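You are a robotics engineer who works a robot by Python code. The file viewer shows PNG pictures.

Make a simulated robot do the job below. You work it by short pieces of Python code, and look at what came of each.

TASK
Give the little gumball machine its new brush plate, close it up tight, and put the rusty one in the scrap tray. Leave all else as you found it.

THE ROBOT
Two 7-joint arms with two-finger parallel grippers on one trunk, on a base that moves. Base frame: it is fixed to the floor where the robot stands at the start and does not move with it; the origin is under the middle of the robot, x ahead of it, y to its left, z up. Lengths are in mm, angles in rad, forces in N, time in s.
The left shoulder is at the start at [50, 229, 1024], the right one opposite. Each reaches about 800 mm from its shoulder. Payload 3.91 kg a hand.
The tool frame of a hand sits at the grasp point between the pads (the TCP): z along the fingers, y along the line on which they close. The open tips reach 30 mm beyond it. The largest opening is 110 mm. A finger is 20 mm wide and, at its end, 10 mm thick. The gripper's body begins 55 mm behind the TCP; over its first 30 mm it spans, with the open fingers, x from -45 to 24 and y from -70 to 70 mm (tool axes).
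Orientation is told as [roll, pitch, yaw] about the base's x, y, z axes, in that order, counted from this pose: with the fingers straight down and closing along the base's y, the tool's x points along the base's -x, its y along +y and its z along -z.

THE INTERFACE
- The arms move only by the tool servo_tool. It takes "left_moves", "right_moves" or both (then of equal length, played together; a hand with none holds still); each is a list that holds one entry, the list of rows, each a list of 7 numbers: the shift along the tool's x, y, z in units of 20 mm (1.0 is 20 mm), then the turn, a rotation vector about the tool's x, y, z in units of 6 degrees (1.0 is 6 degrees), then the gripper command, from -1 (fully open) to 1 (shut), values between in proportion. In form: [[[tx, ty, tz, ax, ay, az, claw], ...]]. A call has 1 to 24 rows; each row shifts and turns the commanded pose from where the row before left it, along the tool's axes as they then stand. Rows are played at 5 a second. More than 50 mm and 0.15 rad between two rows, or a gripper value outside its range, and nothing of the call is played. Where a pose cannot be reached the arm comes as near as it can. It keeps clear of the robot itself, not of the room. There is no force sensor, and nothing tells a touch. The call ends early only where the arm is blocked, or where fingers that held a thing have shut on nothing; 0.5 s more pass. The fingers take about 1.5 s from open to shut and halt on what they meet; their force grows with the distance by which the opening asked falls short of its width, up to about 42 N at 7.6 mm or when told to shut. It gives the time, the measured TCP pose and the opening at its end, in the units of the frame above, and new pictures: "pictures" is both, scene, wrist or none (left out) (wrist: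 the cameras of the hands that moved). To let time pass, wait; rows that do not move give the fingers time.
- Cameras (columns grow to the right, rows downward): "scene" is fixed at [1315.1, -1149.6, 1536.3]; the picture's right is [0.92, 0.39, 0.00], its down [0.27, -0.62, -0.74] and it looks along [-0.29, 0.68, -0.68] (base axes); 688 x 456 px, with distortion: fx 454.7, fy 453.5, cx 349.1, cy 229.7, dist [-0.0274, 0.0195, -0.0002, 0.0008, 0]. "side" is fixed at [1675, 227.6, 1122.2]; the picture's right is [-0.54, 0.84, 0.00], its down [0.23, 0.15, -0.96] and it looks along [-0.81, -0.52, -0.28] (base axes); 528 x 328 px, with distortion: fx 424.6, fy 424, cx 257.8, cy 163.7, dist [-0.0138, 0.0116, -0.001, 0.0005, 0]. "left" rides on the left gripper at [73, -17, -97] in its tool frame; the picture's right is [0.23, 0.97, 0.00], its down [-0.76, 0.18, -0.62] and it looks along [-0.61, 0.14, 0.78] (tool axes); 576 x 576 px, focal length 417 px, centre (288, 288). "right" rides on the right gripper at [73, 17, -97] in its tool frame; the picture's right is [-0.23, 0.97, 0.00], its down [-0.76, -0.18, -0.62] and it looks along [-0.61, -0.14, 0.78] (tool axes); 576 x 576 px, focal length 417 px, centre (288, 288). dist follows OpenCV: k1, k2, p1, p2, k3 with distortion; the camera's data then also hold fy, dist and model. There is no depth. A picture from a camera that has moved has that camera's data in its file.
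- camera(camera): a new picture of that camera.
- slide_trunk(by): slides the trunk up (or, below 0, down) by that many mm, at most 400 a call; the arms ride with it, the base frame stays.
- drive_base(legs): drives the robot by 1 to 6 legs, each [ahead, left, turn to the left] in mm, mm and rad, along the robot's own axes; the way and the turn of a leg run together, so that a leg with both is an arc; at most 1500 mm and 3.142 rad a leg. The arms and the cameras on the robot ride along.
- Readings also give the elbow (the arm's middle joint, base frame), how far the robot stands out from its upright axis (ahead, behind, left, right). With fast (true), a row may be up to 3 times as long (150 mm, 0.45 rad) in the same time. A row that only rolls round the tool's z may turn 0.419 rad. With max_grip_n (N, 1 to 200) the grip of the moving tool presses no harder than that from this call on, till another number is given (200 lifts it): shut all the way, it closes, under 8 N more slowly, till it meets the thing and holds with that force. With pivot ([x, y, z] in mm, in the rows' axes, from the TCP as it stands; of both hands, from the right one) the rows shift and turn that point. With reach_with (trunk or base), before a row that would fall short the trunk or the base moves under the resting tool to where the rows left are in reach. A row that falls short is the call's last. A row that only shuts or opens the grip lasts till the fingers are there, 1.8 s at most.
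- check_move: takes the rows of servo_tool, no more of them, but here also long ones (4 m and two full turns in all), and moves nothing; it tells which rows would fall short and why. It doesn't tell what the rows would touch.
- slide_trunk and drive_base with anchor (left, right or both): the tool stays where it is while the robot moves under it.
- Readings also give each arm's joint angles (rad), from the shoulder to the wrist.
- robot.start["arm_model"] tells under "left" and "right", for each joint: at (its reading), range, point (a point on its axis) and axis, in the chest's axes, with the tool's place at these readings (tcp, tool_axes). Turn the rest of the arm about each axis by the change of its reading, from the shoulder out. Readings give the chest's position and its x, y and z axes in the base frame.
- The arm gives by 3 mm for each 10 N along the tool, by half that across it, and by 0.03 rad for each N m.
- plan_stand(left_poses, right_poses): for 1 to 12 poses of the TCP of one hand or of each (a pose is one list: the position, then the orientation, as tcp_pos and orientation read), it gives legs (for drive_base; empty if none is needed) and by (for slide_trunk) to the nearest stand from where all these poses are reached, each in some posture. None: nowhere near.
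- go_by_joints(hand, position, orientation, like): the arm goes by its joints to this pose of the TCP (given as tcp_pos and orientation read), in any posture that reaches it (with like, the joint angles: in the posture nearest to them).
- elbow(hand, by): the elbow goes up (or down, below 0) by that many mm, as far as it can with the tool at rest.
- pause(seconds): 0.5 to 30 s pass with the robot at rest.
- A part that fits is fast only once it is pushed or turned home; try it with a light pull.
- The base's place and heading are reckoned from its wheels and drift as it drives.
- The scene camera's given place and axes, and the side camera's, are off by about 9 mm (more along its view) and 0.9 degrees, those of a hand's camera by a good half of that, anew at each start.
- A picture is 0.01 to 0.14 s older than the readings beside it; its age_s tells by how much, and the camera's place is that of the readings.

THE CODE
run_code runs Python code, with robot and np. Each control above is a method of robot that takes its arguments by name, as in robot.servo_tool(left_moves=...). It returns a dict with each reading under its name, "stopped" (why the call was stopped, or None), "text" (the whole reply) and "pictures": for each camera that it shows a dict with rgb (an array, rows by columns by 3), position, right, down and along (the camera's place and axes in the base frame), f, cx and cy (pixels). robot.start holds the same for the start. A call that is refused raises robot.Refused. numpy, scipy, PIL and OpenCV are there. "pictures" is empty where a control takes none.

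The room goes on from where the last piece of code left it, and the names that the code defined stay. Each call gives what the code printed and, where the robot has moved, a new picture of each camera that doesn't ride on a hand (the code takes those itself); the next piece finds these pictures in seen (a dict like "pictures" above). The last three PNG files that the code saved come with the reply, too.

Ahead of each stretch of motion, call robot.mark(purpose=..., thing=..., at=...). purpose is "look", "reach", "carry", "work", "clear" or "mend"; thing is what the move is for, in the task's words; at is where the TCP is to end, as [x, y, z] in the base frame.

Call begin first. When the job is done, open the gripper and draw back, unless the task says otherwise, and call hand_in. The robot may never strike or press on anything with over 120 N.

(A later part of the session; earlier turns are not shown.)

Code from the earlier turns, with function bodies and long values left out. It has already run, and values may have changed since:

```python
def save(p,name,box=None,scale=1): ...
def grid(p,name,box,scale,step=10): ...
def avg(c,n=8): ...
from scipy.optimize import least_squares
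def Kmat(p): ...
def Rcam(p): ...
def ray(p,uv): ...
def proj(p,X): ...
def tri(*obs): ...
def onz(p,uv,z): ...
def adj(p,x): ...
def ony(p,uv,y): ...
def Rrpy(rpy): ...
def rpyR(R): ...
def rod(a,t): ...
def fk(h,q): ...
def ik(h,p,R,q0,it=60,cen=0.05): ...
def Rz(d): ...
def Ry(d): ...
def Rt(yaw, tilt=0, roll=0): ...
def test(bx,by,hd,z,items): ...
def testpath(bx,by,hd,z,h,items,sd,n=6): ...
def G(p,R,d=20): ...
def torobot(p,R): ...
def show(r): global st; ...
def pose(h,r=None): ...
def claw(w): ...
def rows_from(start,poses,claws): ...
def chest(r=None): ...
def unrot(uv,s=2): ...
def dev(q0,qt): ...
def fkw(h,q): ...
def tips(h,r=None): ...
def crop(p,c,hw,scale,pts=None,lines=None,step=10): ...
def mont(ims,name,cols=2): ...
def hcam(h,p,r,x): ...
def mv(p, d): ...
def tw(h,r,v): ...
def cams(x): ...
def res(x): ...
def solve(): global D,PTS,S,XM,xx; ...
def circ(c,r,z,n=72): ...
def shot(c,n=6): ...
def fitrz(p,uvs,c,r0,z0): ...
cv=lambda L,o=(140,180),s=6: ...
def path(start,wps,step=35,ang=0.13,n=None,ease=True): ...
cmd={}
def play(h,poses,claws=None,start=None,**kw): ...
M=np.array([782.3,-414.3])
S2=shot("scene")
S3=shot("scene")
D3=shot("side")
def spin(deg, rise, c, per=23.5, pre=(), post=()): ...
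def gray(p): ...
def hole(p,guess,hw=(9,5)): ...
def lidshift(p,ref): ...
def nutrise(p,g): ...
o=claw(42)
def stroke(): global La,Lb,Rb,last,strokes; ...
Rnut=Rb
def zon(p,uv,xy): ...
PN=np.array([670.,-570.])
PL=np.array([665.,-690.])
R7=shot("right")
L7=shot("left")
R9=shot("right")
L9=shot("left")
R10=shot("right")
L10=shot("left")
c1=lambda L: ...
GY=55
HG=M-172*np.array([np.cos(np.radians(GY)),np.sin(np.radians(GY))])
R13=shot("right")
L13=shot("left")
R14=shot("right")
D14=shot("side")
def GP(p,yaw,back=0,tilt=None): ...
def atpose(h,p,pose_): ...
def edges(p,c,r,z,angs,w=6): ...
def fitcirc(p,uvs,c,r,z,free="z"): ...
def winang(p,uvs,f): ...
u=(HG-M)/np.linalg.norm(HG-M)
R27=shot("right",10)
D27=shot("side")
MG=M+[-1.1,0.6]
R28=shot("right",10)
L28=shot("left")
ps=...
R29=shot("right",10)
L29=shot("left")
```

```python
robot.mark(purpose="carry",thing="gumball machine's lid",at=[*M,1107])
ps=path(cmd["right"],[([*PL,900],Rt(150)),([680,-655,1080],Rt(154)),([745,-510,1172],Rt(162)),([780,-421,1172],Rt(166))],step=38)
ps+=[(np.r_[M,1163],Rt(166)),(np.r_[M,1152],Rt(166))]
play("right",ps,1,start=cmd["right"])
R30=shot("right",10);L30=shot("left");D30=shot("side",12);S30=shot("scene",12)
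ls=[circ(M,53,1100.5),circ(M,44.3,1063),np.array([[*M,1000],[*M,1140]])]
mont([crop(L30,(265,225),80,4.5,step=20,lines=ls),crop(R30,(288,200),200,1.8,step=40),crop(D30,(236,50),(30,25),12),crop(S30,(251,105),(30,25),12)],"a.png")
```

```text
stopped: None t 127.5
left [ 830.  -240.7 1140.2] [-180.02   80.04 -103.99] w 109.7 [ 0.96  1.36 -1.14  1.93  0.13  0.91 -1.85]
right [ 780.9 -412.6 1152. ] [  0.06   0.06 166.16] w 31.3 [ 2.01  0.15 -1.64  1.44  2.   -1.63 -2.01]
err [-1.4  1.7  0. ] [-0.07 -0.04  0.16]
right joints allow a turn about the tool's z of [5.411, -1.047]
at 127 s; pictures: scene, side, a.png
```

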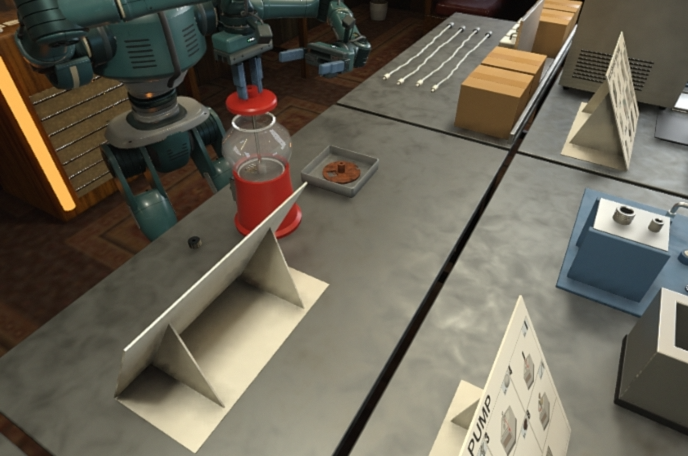

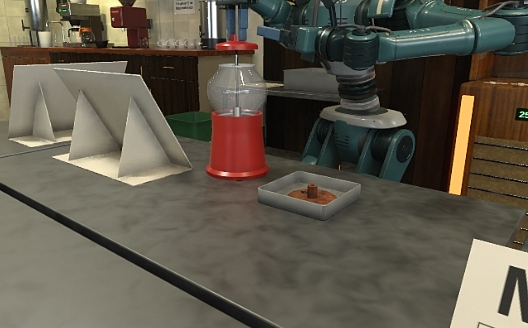

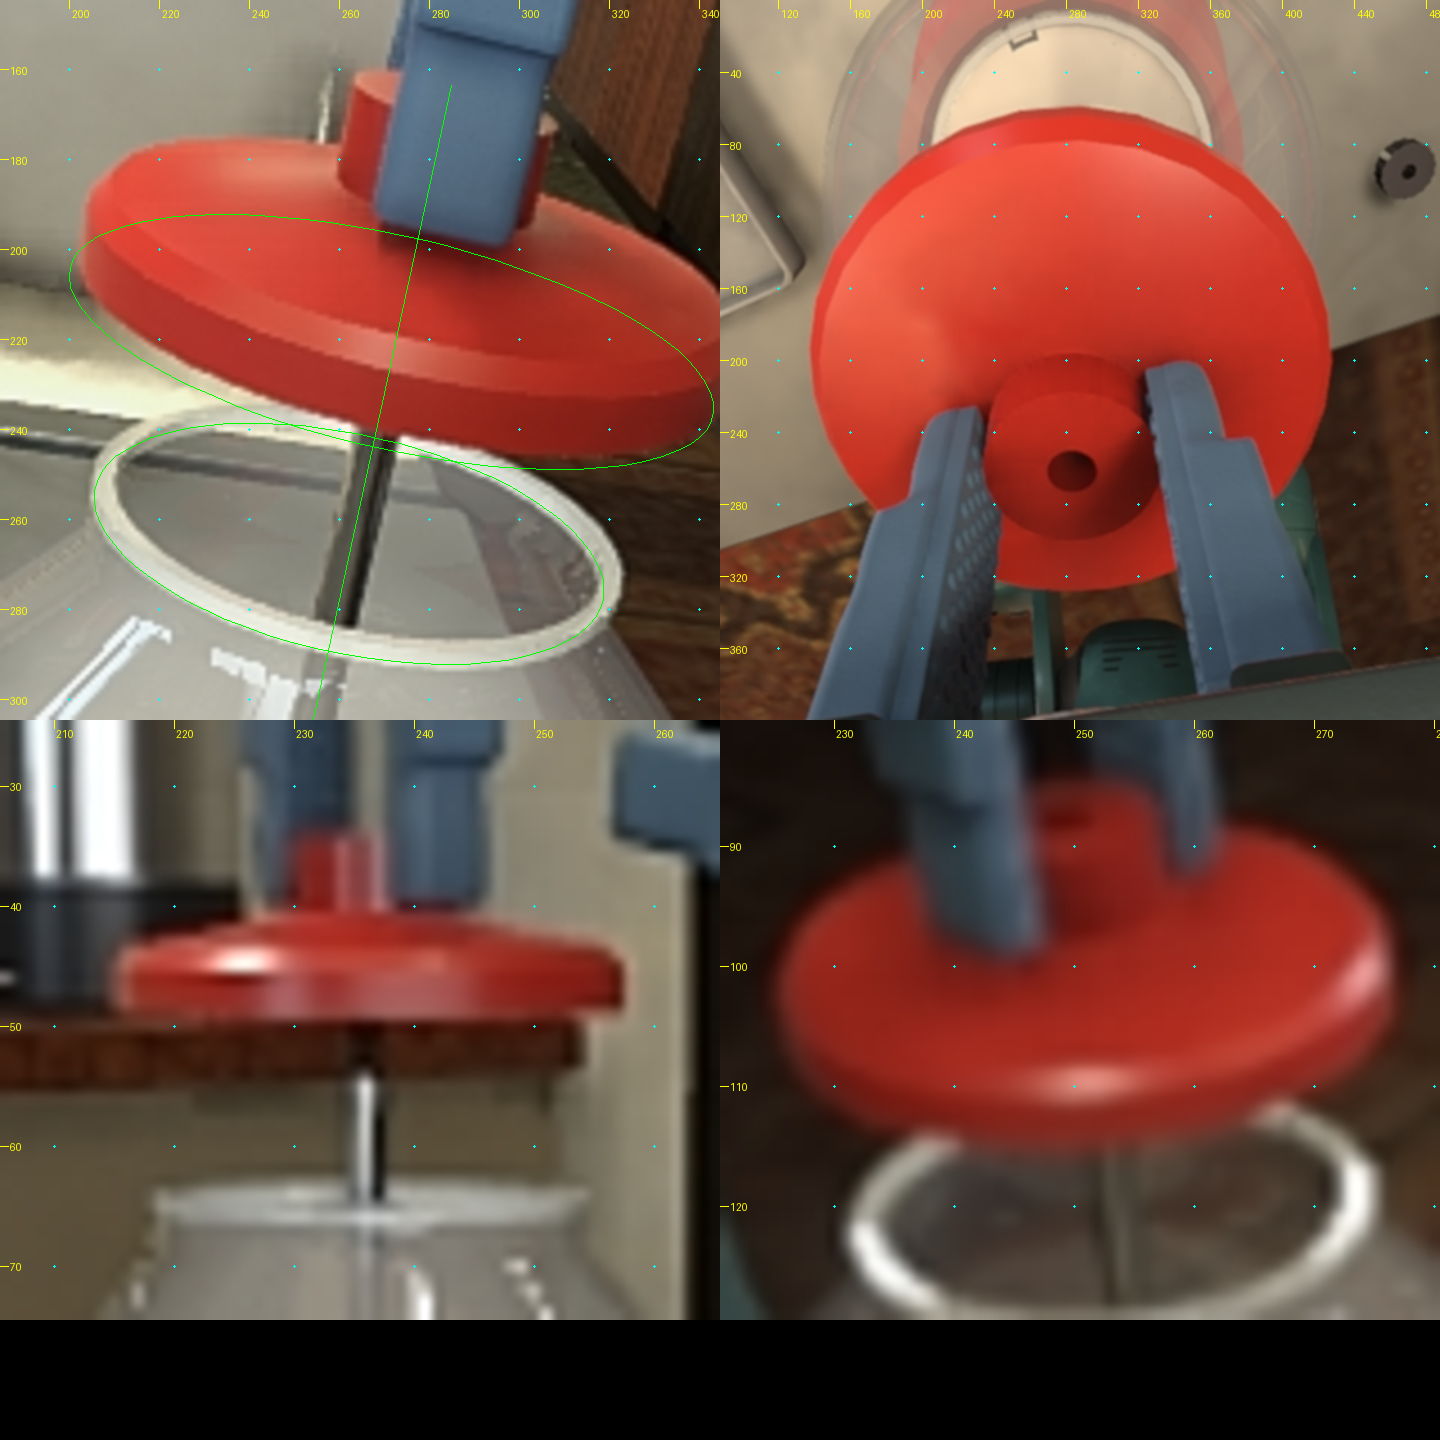

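```python
def latoff(p,r,zs,w=6,c=None):
    # sideways offset (mm) of a vertical cylinder's silhouette from the axis, seen from camera p
    c=M if c is None else c
    v=c-p["position"][:2];d=np.linalg.norm(v);a0=np.degrees(np.arctan2(v[1],v[0]));n=np.array([-v[1],v[0]])/d
    da=90+np.degrees(np.arcsin(r/d));out=[]
    for z in zs:
        e=edges(p,c,r,z,[a0+da,a0-da],w)
        if len(e)<2: continue
        an=[np.arctan2(ray(p,uv)[1][:2]@n,ray(p,uv)[1][:2]@v/d) for uv in e]
        out.append((d*np.tan(np.mean(an)),d*np.sin((an[0]-an[1])/2)))
    return np.median(out,0),n
for nm,L,dz in(("ref",L9,0),("now",L30,45.5)):
    print(nm,"skirt",latoff(L,53,np.arange(1058,1064)+dz),"knob",latoff(L,16,np.arange(1080,1088)+dz,5)[0],"rod",latoff(L,4,np.arange(1015,1030,1.),3)[0])
print("rod hi",latoff(L30,4,np.arange(1052,1070,1.),3)[0],latoff(L29,4,np.arange(1080,1098,1.),3)[0])
for nm,L,dz in(("ref",D3,0),("now",D30,45.5),("ref",S3,0),("now",S30,45.5)):
    print(nm,latoff(L,53,np.arange(1058,1064)+dz,3))
for nm,Rr,z in(("ref",R9,1107),("now",R30,1152)):
    q=atpose("right",Rr,(np.r_[M,z],Rt(166)))
    e=edges(q,M,66,940,np.arange(0,360,2),5);e=e[(e[:,1]<78)&(np.abs(e[:,0]-283)>60)]
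    s=least_squares(lambda x:[np.linalg.norm(onz(q,uv,940)[:2]-x)-66 for uv in e],M,loss="cauchy",f_scale=0.2)
    print(nm,len(e),s.x-M,np.median(np.abs(s.fun)))
mont([crop(R9,(283,50),(130,50),5,step=20),crop(R30,(283,50),(130,50),5,step=20)],"a.png",1)
```

```text
ref skirt (array([-1.26, 52.66]), array([ 0.95, -0.32])) knob [-1.04 15.71] rod [-0.29  4.16]
now skirt (array([-1.53, 52.71]), array([ 0.95, -0.32])) knob [ 1.52 15.78] rod [0.12 4.08]
rod hi [-0.39  3.5 ] [-0.15  2.72]
ref (array([ 0.95, 52.18]), array([ 0.58, -0.81]))
now (array([ 0.5 , 53.25]), array([ 0.58, -0.81]))
ref (array([ 1.02, 52.61]), array([-0.81, -0.59]))
now (array([ 0.68, 52.52]), array([-0.81, -0.59]))
ref 40 [-0.35 -1.06] 0.11892997327122146
now 43 [ 0.13 -1.46] 0.11149983544261488
at 127 s; pictures: a.png
```

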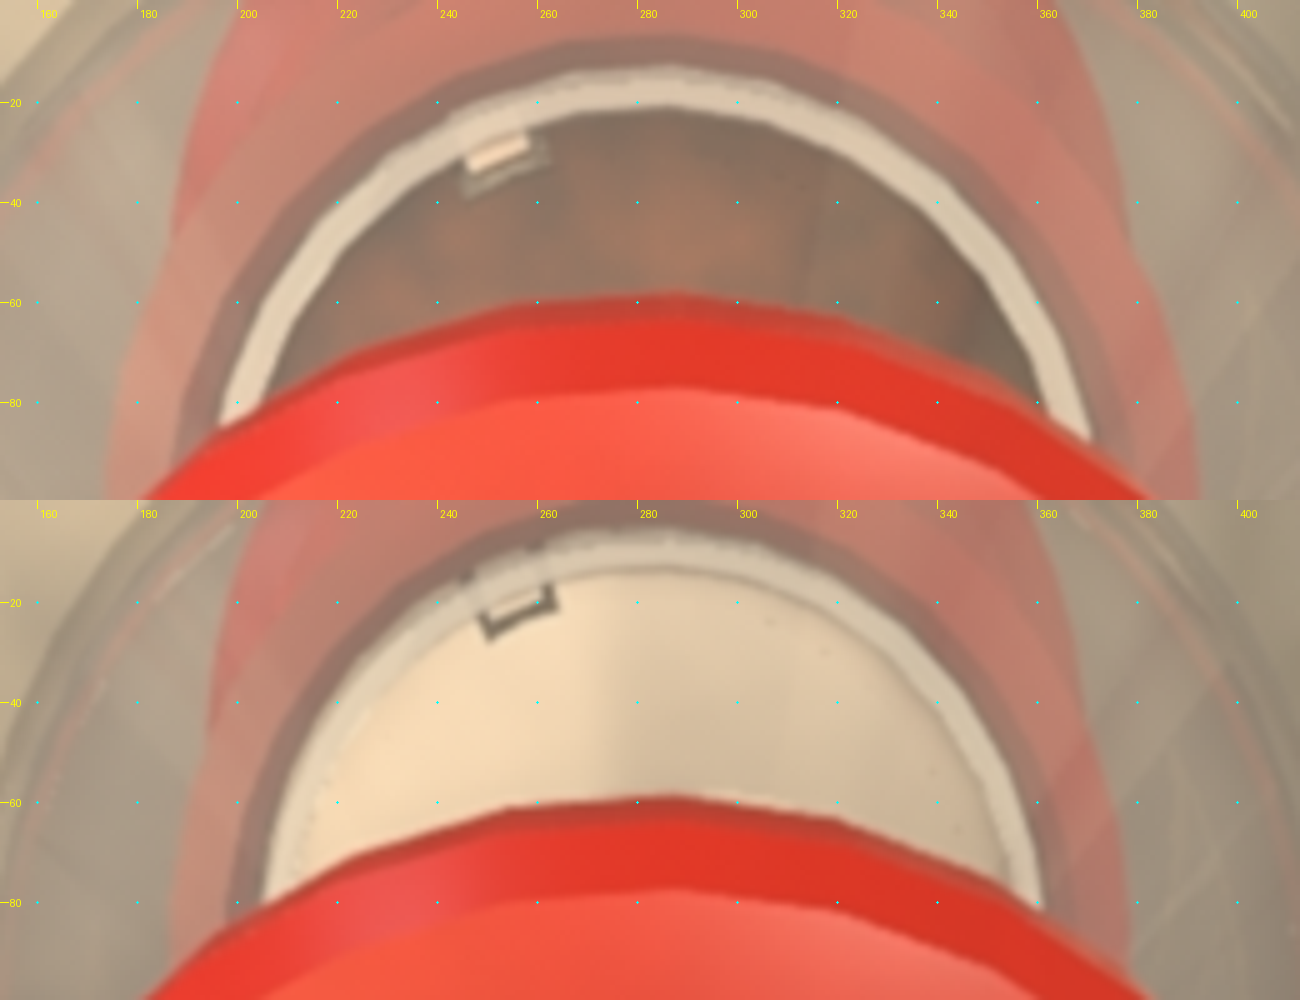

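```python
MLid=M+[0.5,-0.9]
play("right",[(np.r_[MLid,z],Rt(166)) for z in (1149,1145,1141,1137,1133,1129)],1,start=cmd["right"])
R31=shot("right",10);L31=shot("left")
ls=[circ(M,53,1077.5)]
mont([crop(L31,(265,235),85,4.2,step=20,lines=ls),crop(R31,(288,250),90,4,step=20)],"a.png")
```

```text
stopped: None t 129.2
left [ 830.  -240.8 1140.1] [ 179.91   80.16 -104.11] w 109.7 [ 0.96  1.36 -1.14  1.93  0.13  0.91 -1.85]
right [ 783.  -414.2 1129.5] [  0.06   0.06 166.16] w 31.3 [ 1.99  0.17 -1.67  1.48  1.98 -1.58 -2.  ]
err [0.2 1.  0.5] [-0.07 -0.04  0.16]
right joints allow a turn about the tool's z of [5.411, -1.047]
at 129 s; pictures: scene, side, a.png
```

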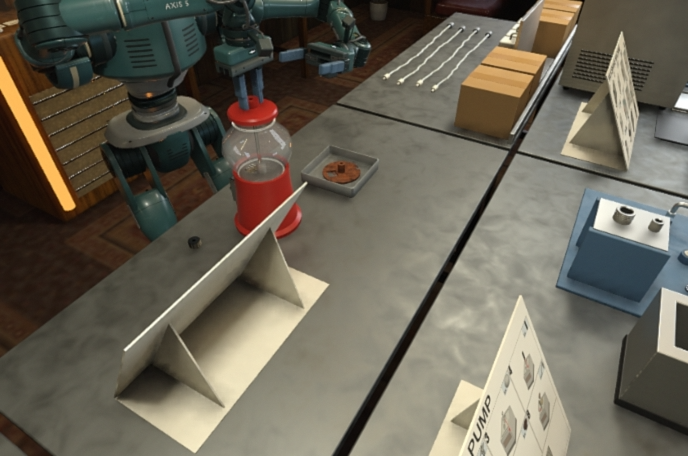

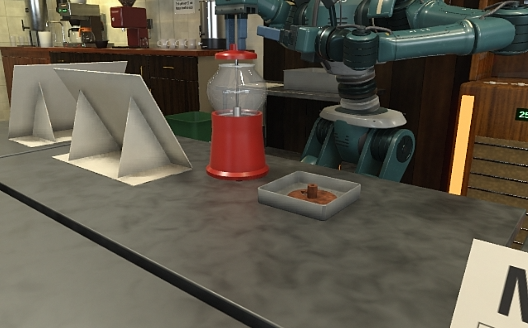

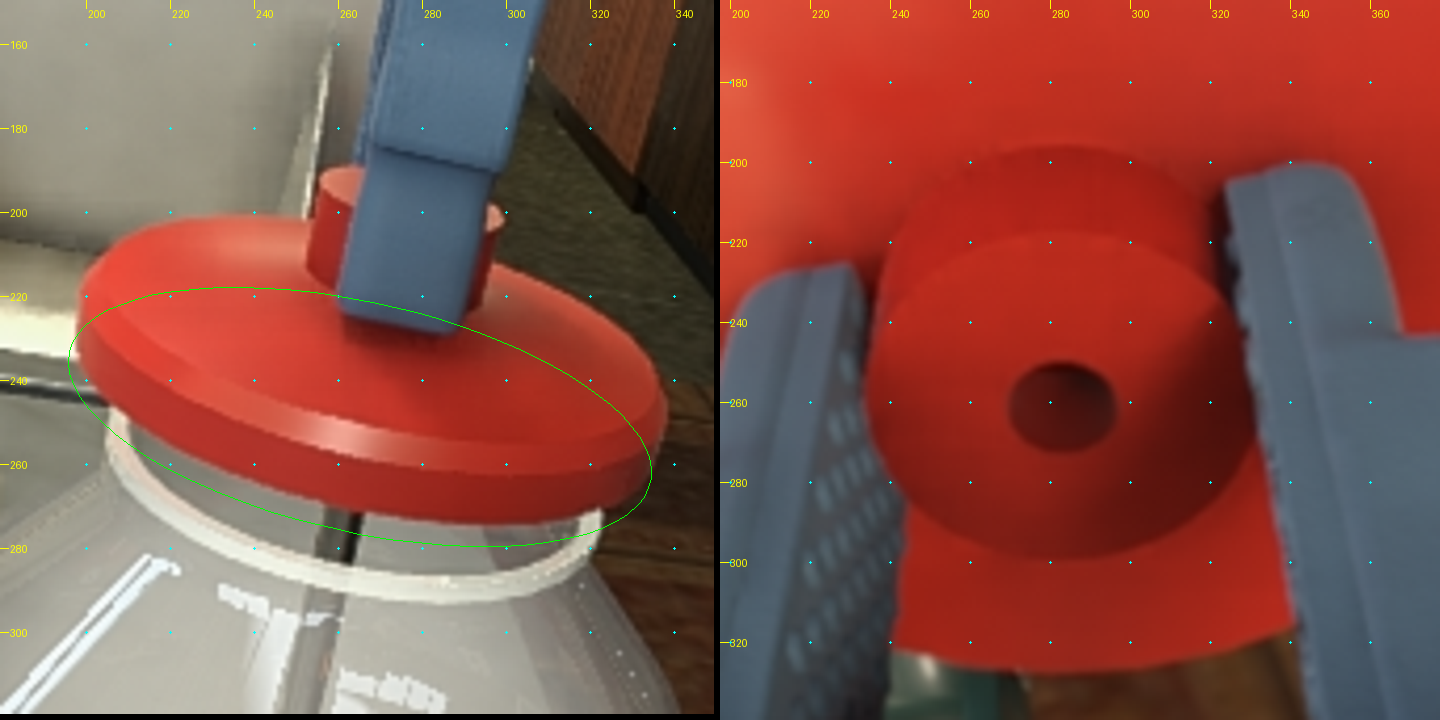

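```python
play("right",[(np.r_[MLid,z],Rt(166)) for z in (1123,1116,1110,1104.5)],1,start=cmd["right"])
R32=shot("right",10);L32=shot("left")
mont([crop(L32,(265,235),85,4.2,step=20),crop(L9,(265,235),85,4.2,step=20),crop(R32,(288,250),90,4,step=20),crop(R9,(288,250),90,4,step=20)],"a.png")
```

```text
stopped: None t 130.2
left [ 830.1 -240.5 1140.2] [ 180.02   80.16 -104.05] w 109.7 [ 0.96  1.36 -1.14  1.93  0.13  0.91 -1.85]
right [ 781.4 -414.7 1106.6] [ -0.06   0.11 166.16] w 31.3 [ 1.95  0.17 -1.69  1.51  1.94 -1.54 -1.98]
err [-1.4  0.5  2.1] [ 0.03 -0.13  0.16]
right joints allow a turn about the tool's z of [5.411, -1.047]
at 130 s; pictures: scene, side, a.png
```

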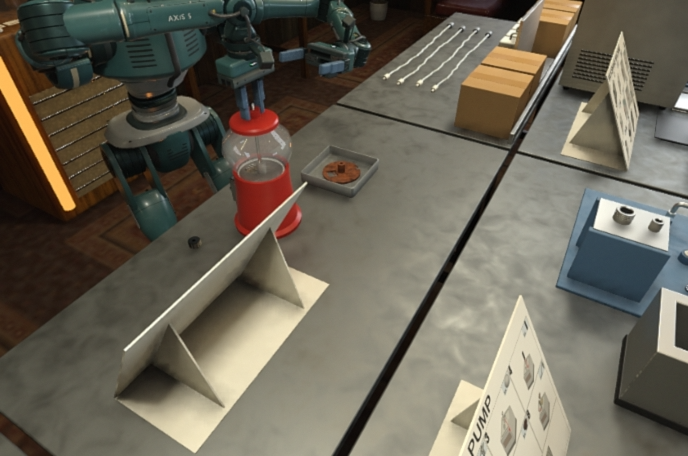

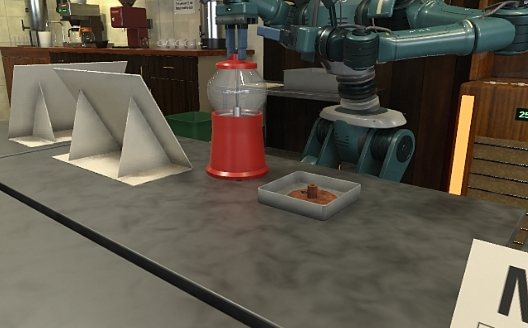

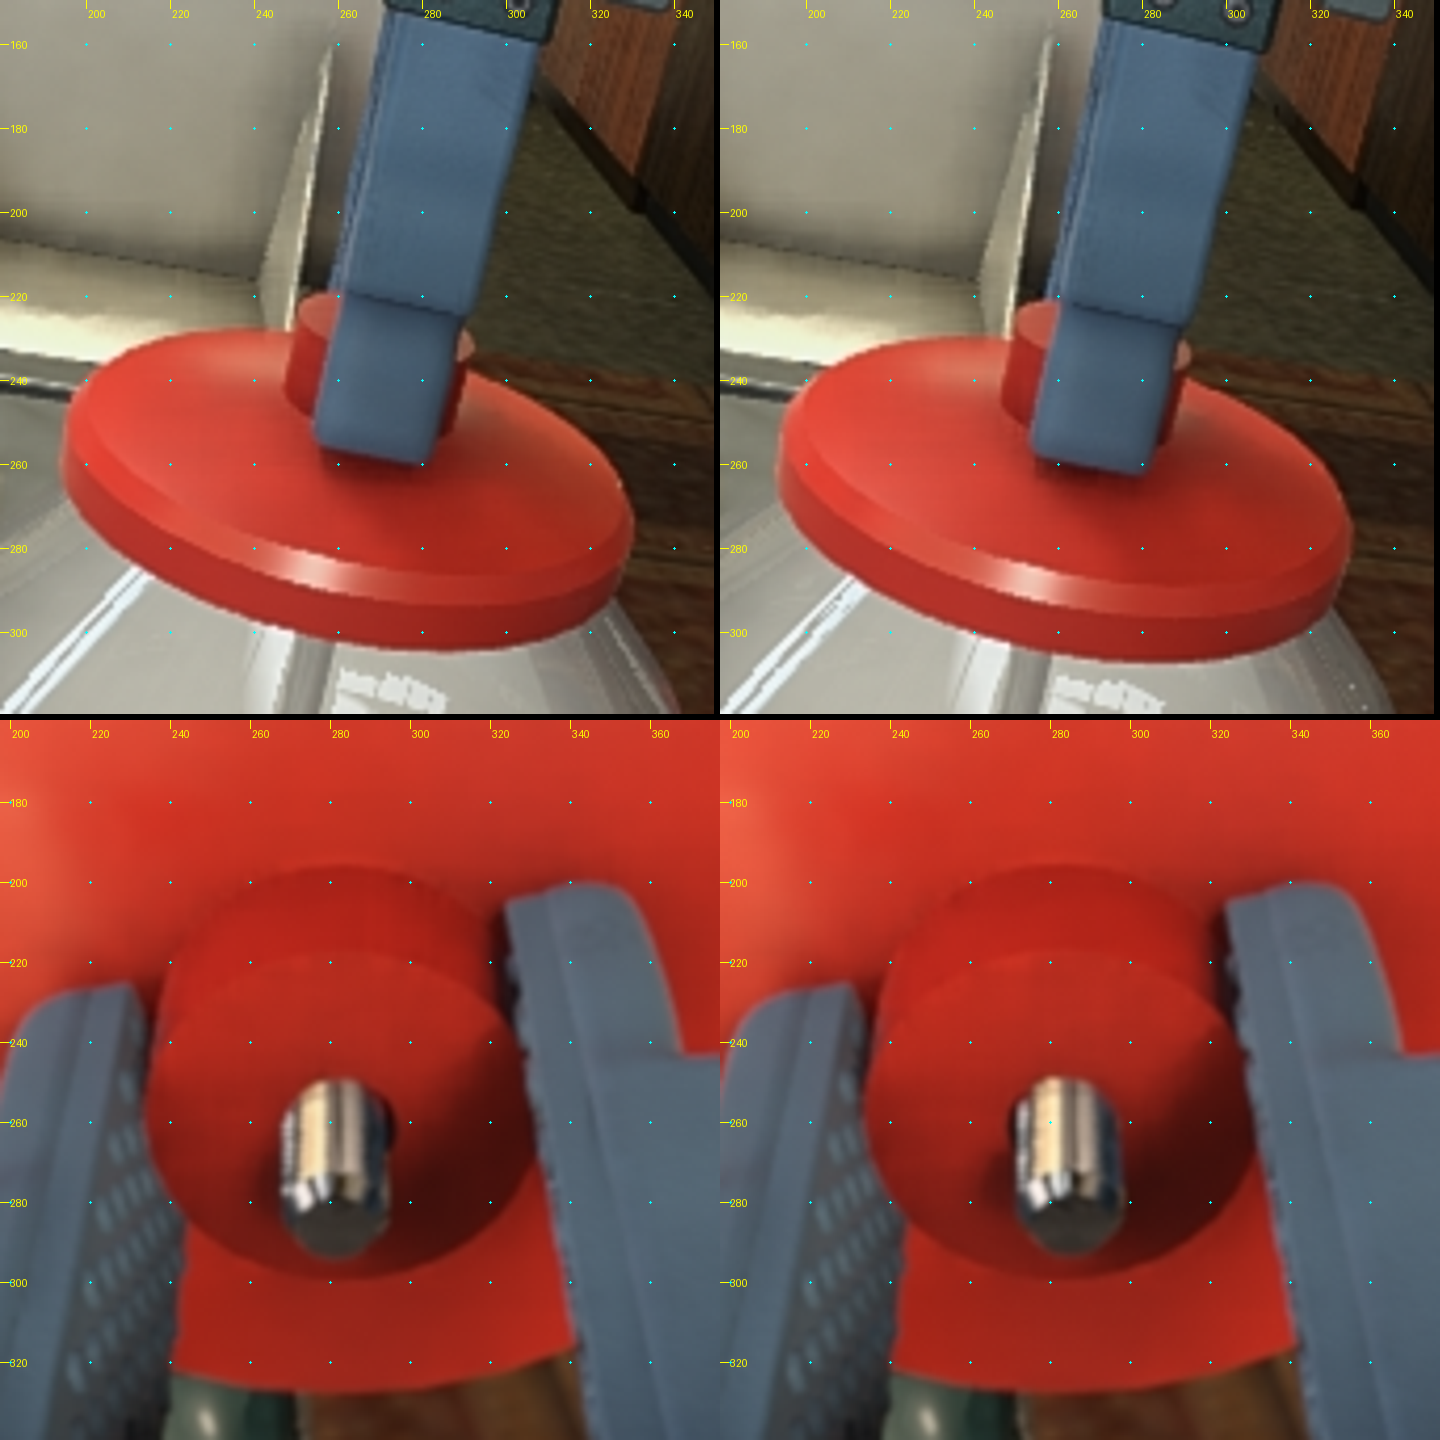

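```python
robot.mark(purpose="clear",thing="gumball machine's lid",at=[*M,1106.5])
play("right",[(np.r_[MLid,1106.5],Rt(166))]*2,[1,claw(54)],start=cmd["right"])
robot.mark(purpose="reach",thing="gumball machine's top nut",at=[*PN,812])
ps=path(cmd["right"],[([*M,1143],Rt(166)),([740,-490,1146],Rt(170)),([685,-558,1085],Rt(176)),([*PN,960],Rt(180)),([*PN,824],Rt(180))],step=38)+[(np.r_[PN,812],Rt(180))]
print(np.array([p for p,R in ps[:5]]))
ps=[(np.r_[M,1122],Rt(166)),(np.r_[M,1140],Rt(166))]+path((np.r_[M,1140],Rt(166)),[([779,-421,1150],Rt(166)),([740,-490,1148],Rt(170)),([685,-558,1085],Rt(176)),([*PN,960],Rt(180)),([*PN,824],Rt(180))],step=38)+[(np.r_[PN,812],Rt(180))]
play("right",ps+[ps[-1]],[claw(54)]*len(ps)+[1],start=cmd["right"])
R33=shot("right",10);L33=shot("left")
mont([crop(R33,(288,250),70,5),crop(R7,(288,250),70,5),crop(L33,(272,230),35,10),crop(L7,(272,230),35,10)],"a.png")
```

```text
stopped: None t 131.1
left [ 829.9 -240.8 1140.2] [ 180.02   80.16 -104.05] w 109.7 [ 0.96  1.36 -1.14  1.93  0.13  0.91 -1.85]
right [ 780.3 -414.6 1107.6] [ -0.06   0.11 166.16] w 53.9 [ 1.95  0.17 -1.69  1.51  1.94 -1.54 -1.98]
err [-2.5  0.6  1.1] [ 0.03 -0.13  0.16]
right joints allow a turn about the tool's z of [5.411, -1.047]
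[[ 782.65 -414.4  1131.05]
 [ 777.98 -422.1  1144.33]
 [ 757.04 -461.23 1145.72]
 [ 735.09 -497.06 1145.22]
 [ 712.18 -527.04 1129.13]]
stopped: None t 135.6
left [ 830.  -240.7 1140.2] [ 180.02   80.16 -104.05] w 109.7 [ 0.96  1.36 -1.13  1.93  0.13  0.91 -1.85]
right [ 669.4 -571.3  814.7] [   0.06    0.11 -179.79] w 28.9 [ 1.44  0.69 -2.02  1.89  1.29 -1.1  -2.25]
err [-0.6 -1.3  2.7] [-0.06 -0.11  0.21]
right joints allow a turn about the tool's z of [5.411, -0.698]
at 136 s; pictures: scene, side, a.png
```

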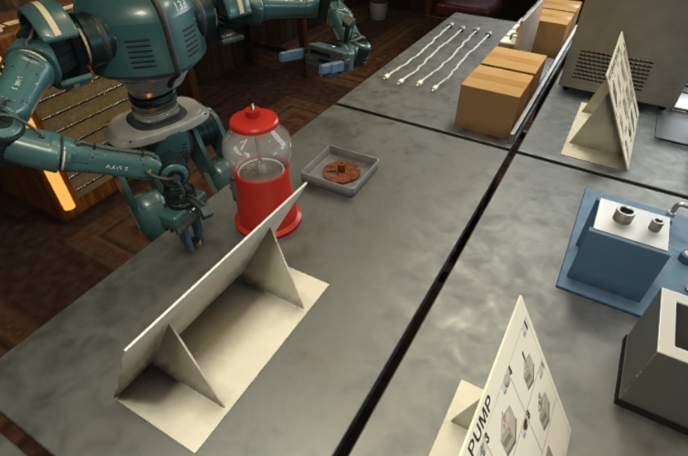

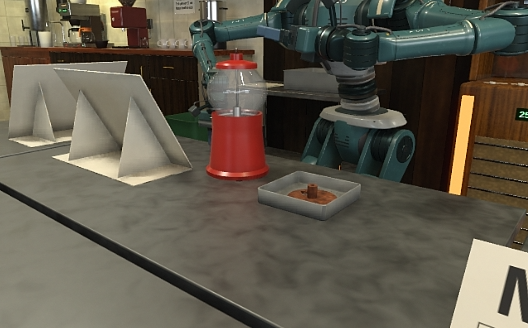

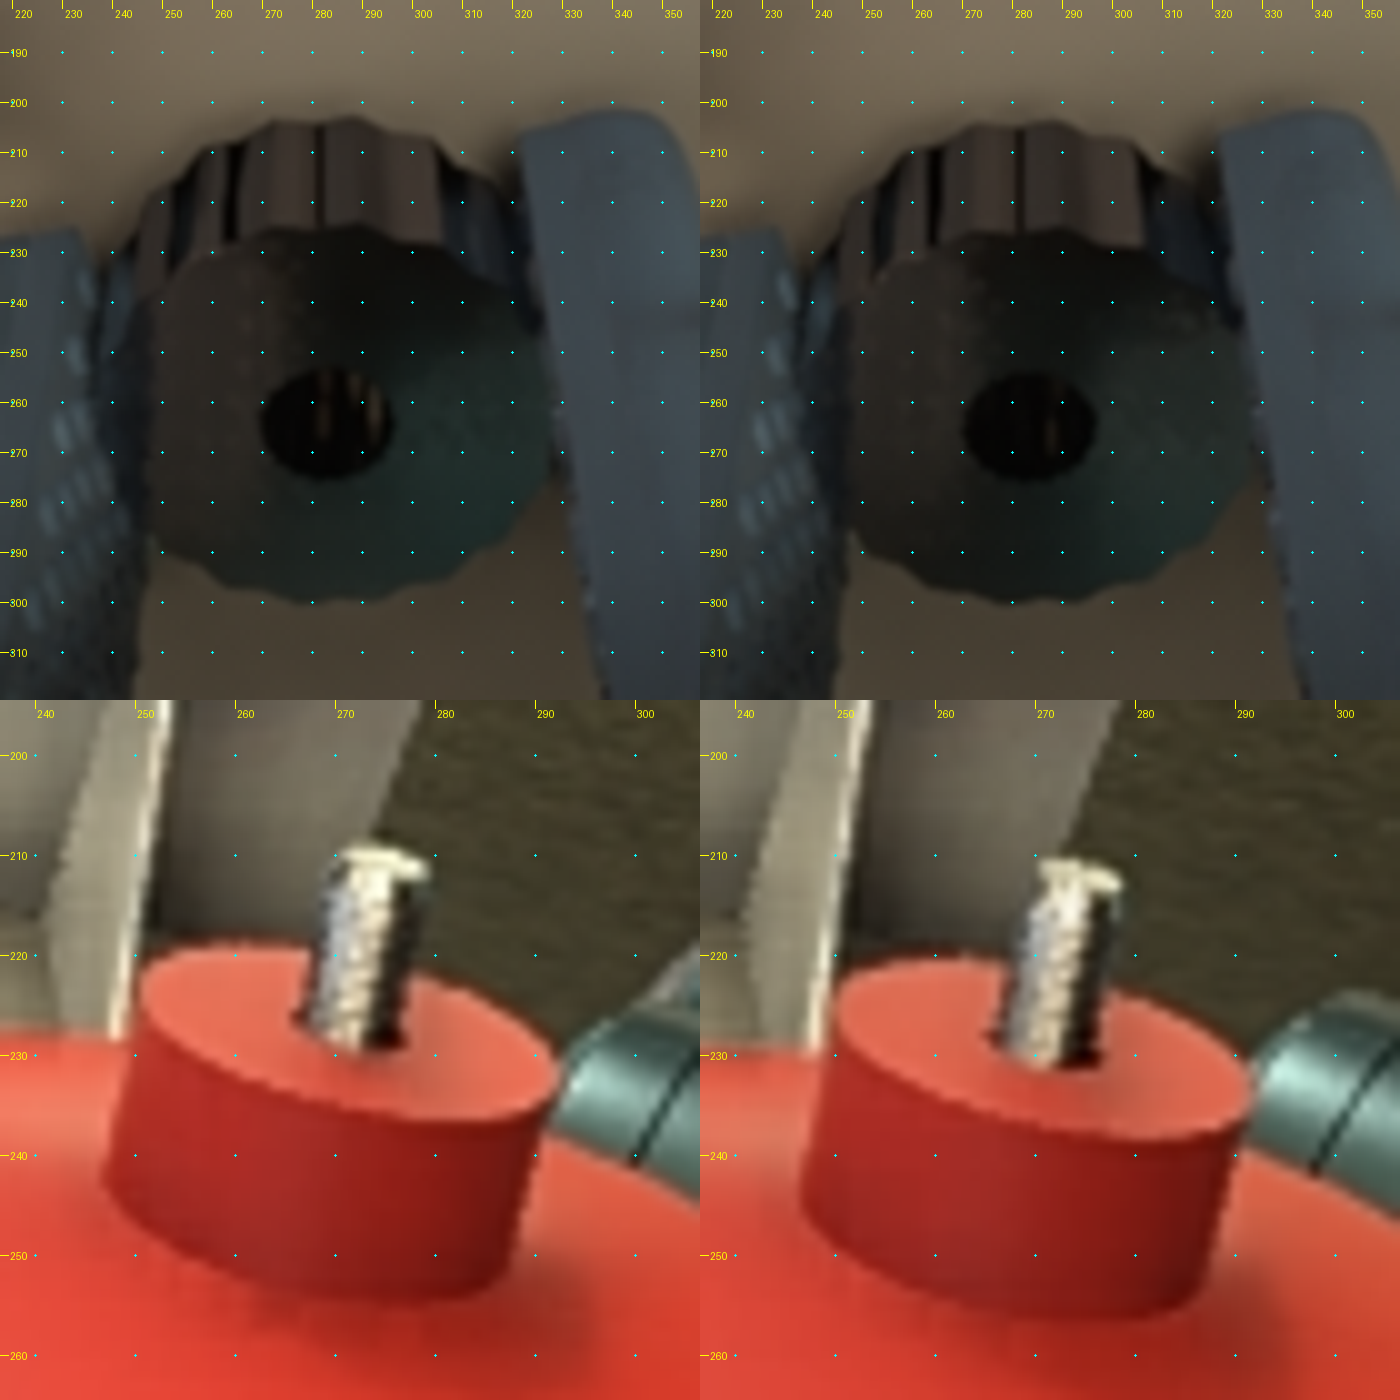

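```python
MN=M+[0.4,-0.4]
robot.mark(purpose="carry",thing="gumball machine's top nut",at=[*MN,1129])
ps=path(cmd["right"],[([*PN,900],Rt(180)),([*PN,980],Rt(183)),([685,-558,1095],Rt(192)),([740,-490,1155],Rt(205)),([780,-420,1157],Rt(214))],step=38)
ps+=[(np.r_[MN,1150],Rt(214)),(np.r_[MN,1142],Rt(214))]
play("right",ps,1,start=cmd["right"])
R34=shot("right",10);L34=shot("left")
mont([crop(R34,(283,220),110,3.2,step=20),crop(Rnut,(283,220),110,3.2,step=20),crop(L34,(275,205),35,10,lines=[np.array([[*M,1080],[*M,1140]])]),crop(Lb,(275,205),35,10,lines=[np.array([[*M,1080],[*M,1140]])])],"a.png")
for nm,Rr,z in(("ref",Rnut,1132),("now",R34,1143.6)):
    q=atpose("right",Rr,(np.r_[M,z],Rt(214)))
    e=edges(q,M,53,1060,34+np.r_[np.arange(-100,-45,2),np.arange(45,100,2)],6)
    s=least_squares(lambda x:[np.linalg.norm(onz(q,uv,1060)[:2]-x[:2])-x[2] for uv in e],[*M,53],loss="cauchy",f_scale=0.2)
    print(nm,len(e),Rt(214)[:2,:2].T@(s.x[:2]-M),s.x[2],np.median(np.abs(s.fun)))
```

```text
stopped: None t 139.3
left [ 830.  -240.9 1140.4] [-179.97   80.1  -104.11] w 109.7 [ 0.96  1.36 -1.14  1.93  0.14  0.91 -1.85]
right [ 781.2 -414.2 1142.6] [   0.11   -0.17 -145.88] w 28.8 [ 1.96  0.16 -1.6   1.45  1.95 -1.65 -2.83]
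err [-1.5  0.5  0.6] [-0.19  0.08  0.13]
right joints allow a turn about the tool's z of [6.283, -0.175]
ref 56 [-1.89 -0.23] 54.07604696957473 0.0956857415026775
now 56 [-2.44 -0.37] 53.99917292003551 0.08358333157454823
at 139 s; pictures: scene, side, a.png
```

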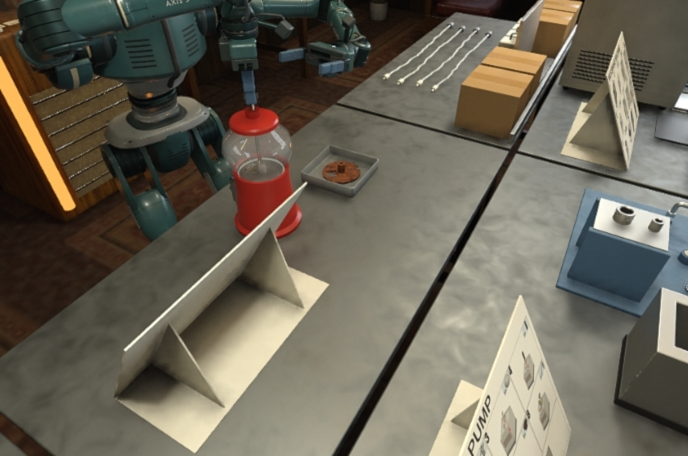

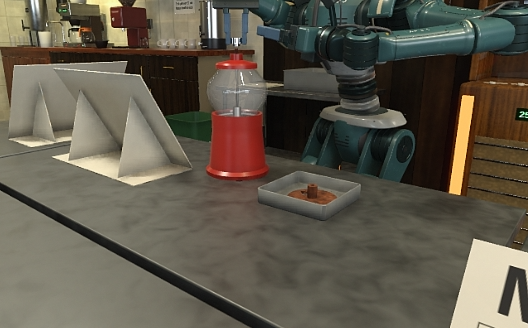

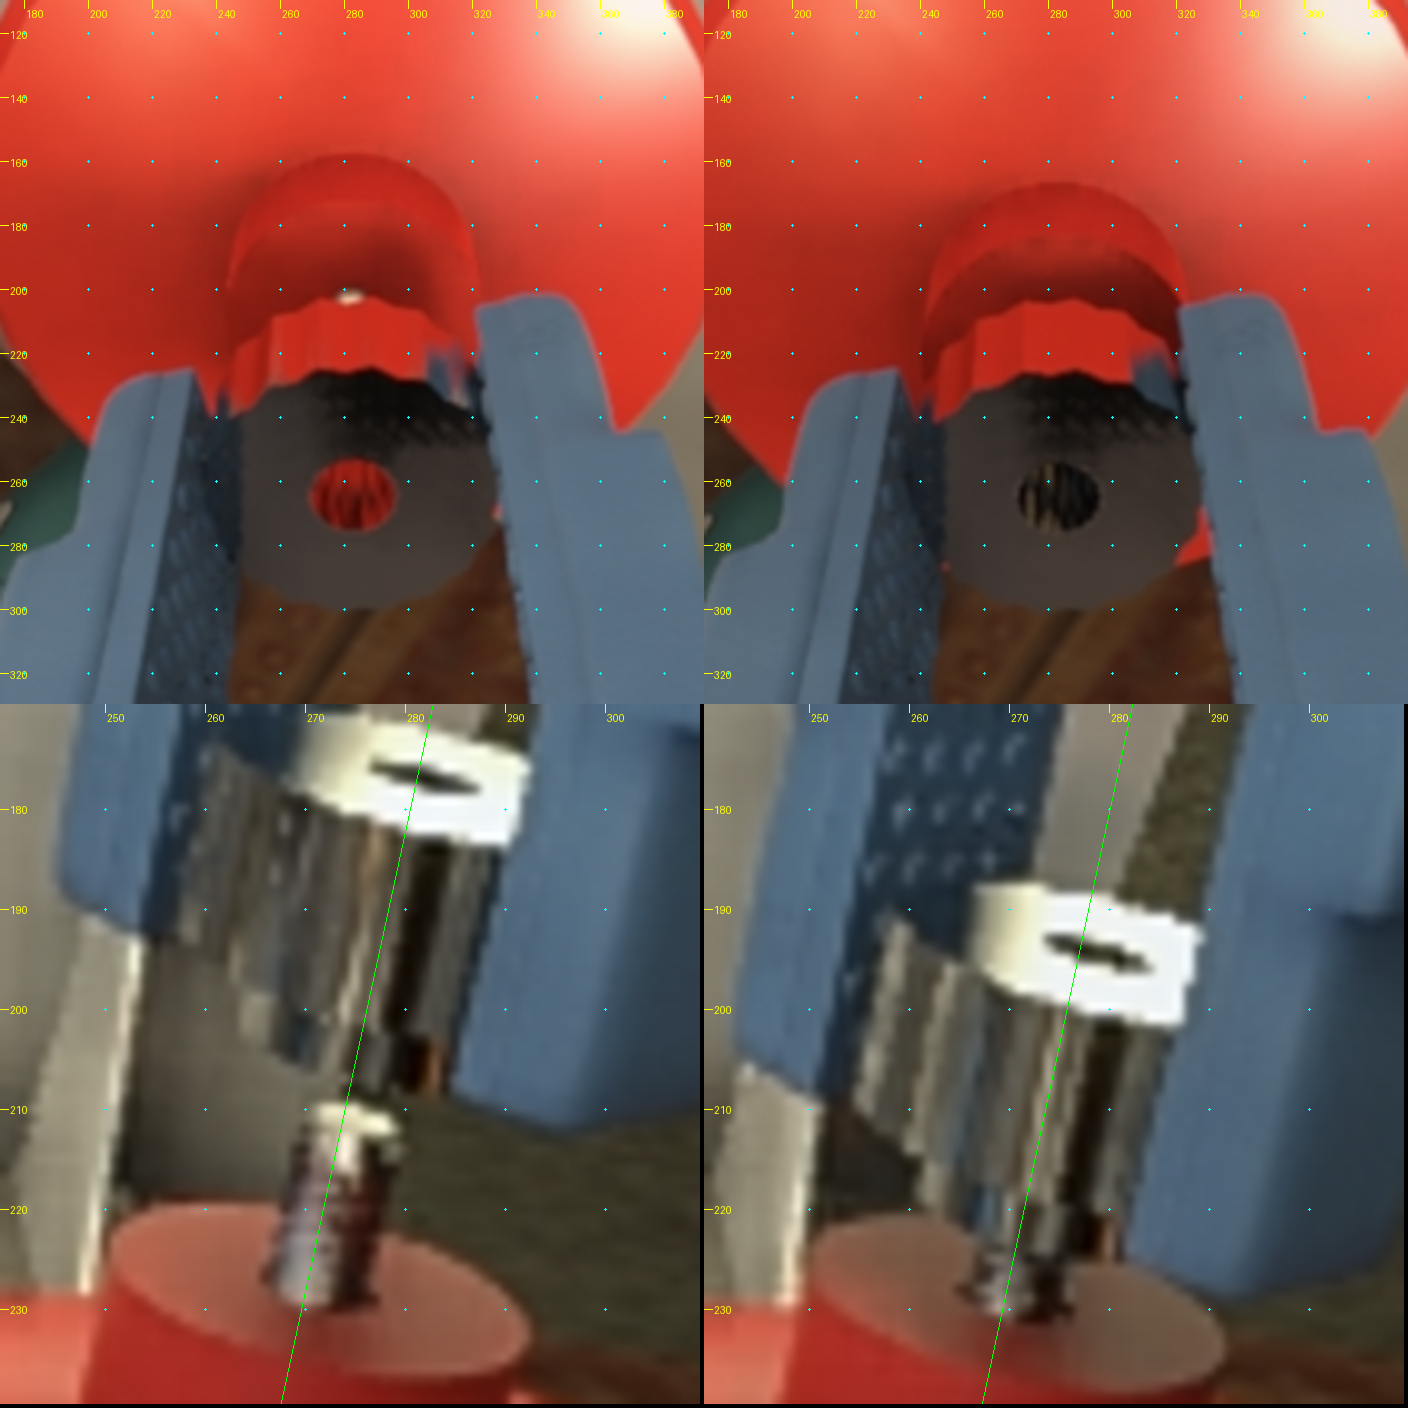

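```python
MN2=MN+[-0.3,0]
play("right",[(np.r_[MN2,z],Rt(214)) for z in (1138,1134.5,1131,1127.2)],1,start=cmd["right"])
L35=shot("left");a=nutrise(L35,(278.5,195.5));print(a)
assert a[0] is not None and a[0]<6.5
robot.mark(purpose="work",thing="gumball machine's top nut",at=[*MN2,1123.6])
spin(-324,-1.125,1)
L36=shot("left");R36=shot("right");print(nutrise(L36,(278.3,196.5)))
mont([crop(L35,(272,215),35,7),crop(L36,(272,215),35,7),crop(R36,(288,250),70,3.5,step=20)],"a.png",3)
```

```text
stopped: None t 140.4
left [ 830.  -241.  1140.4] [ 180.02   80.16 -104.05] w 109.7 [ 0.96  1.36 -1.14  1.93  0.14  0.91 -1.85]
right [ 781.9 -414.9 1129.6] [   0.11   -0.06 -145.88] w 28.8 [ 1.94  0.17 -1.61  1.48  1.93 -1.63 -2.81]
err [-0.5 -0.2  2.4] [-0.13 -0.02  0.13]
right joints allow a turn about the tool's z of [6.283, -0.175]
(4.53, array([278.29, 195.9 ]), array([ 0.71, -1.68], dtype=float32))
stopped: None t 143.7
left [ 830.1 -240.8 1140.3] [ 179.91   80.16 -104.16] w 109.7 [ 0.96  1.36 -1.14  1.93  0.14  0.91 -1.85]
right [ 781.8 -415.6 1128.6] [   0.06   -0.17 -110.12] w 28.8 [ 2.34  0.04 -2.14  1.48  2.43 -1.27  2.6 ]
right joints allow a turn about the tool's z of [0.698, -5.76]
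(3.35, array([277.69, 197.23]), array([ 0.63, -1.89], dtype=float32))
at 144 s; pictures: scene, side, a.png
```

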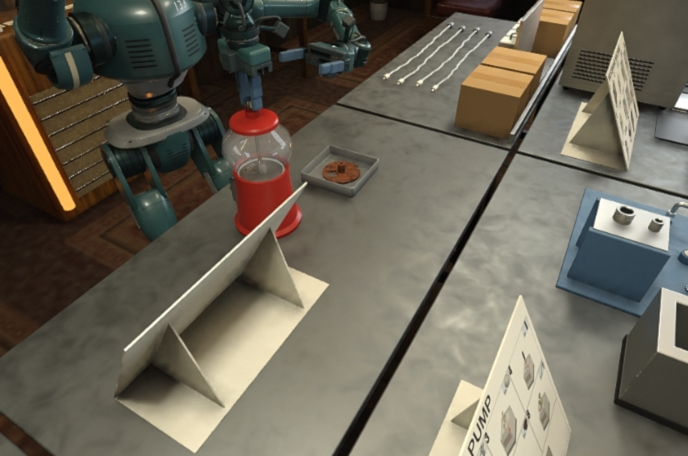

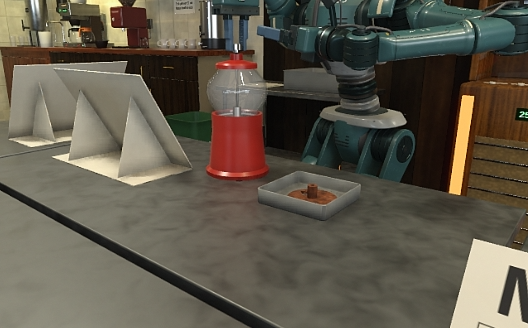

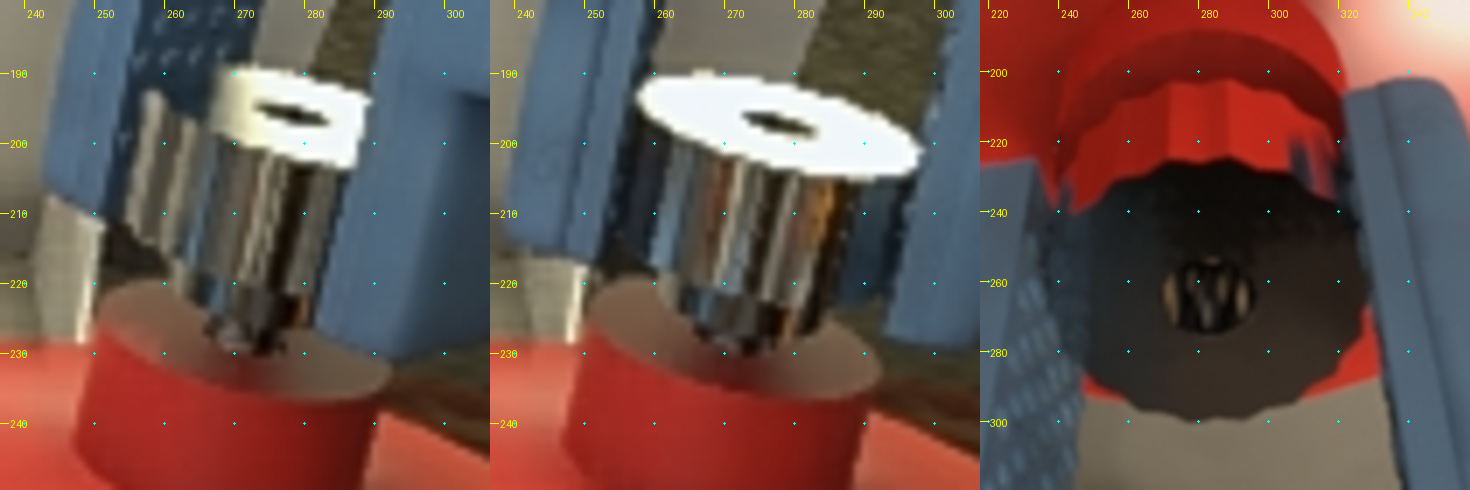

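```python
last=3.35
for k in range(2):
    spin(324,0,o,pre=[[0,0,0,0,0,0,o]],post=[[0,0,0,0,0,0,1]])
    Ra=shot("right")
    spin(-324,-1.125,1)
    Lb=shot("left");Rb=shot("right");b=nutrise(Lb,(277.2+0.25*(last-1.1),202-1.35*(last-1.1)));print(b)
    d=last-b[0];last=b[0]
    if not 0.85<d<1.45: break
S37=shot("scene",12)
mont([crop(Ra,(288,250),70,3.5,step=20),crop(Rb,(288,250),70,3.5,step=20),crop(Lb,(272,215),35,7),crop(S37,(255,180),35,7),crop(S2,(255,180),35,7)],"a.png",3)
```

```text
stopped: None t 148.5
left [ 830.  -241.  1140.4] [ 180.02   80.16 -104.05] w 109.7 [ 0.96  1.36 -1.14  1.93  0.14  0.91 -1.85]
right [ 782.1 -415.3 1126.1] [  -0.17    0.   -145.7 ] w 28.8 [ 1.82  0.17 -1.47  1.48  1.81 -1.73 -2.78]
right joints allow a turn about the tool's z of [6.283, -0.175]
stopped: None t 151.8
left [ 830.2 -241.1 1140.2] [ 179.68   80.16 -104.22] w 109.7 [ 0.96  1.36 -1.14  1.93  0.14  0.91 -1.85]
right [ 781.6 -415.1 1125.2] [   0.17   -0.11 -109.95] w 28.8 [ 2.33  0.05 -2.13  1.48  2.41 -1.27  2.61]
right joints allow a turn about the tool's z of [0.698, -5.76]
(2.29, array([278.03, 198.7 ]), array([ 0.97, -1.89], dtype=float32))
stopped: None t 155.9
left [ 830.2 -241.2 1140.7] [ 179.91   80.1  -104.22] w 109.7 [ 0.96  1.36 -1.14  1.93  0.14  0.91 -1.85]
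right [ 778.8 -415.  1125.6] [   0.17    0.06 -145.82] w 28.7 [ 1.81  0.17 -1.46  1.49  1.8  -1.74 -2.77]
right joints allow a turn about the tool's z of [6.283, -0.175]
stopped: None t 159.1
left [ 829.9 -241.2 1140.8] [ 179.91   80.1  -104.22] w 109.7 [ 0.96  1.36 -1.14  1.93  0.14  0.91 -1.85]
right [ 780.8 -415.3 1123.9] [   0.17   -0.29 -110.18] w 28.5 [ 2.32  0.05 -2.12  1.48  2.4  -1.28  2.62]
right joints allow a turn about the tool's z of [0.698, -5.76]
(1.27, array([277.16, 200.47]), array([ 0.45, -1.48], dtype=float32))
at 159 s; pictures: scene, side, a.png
```

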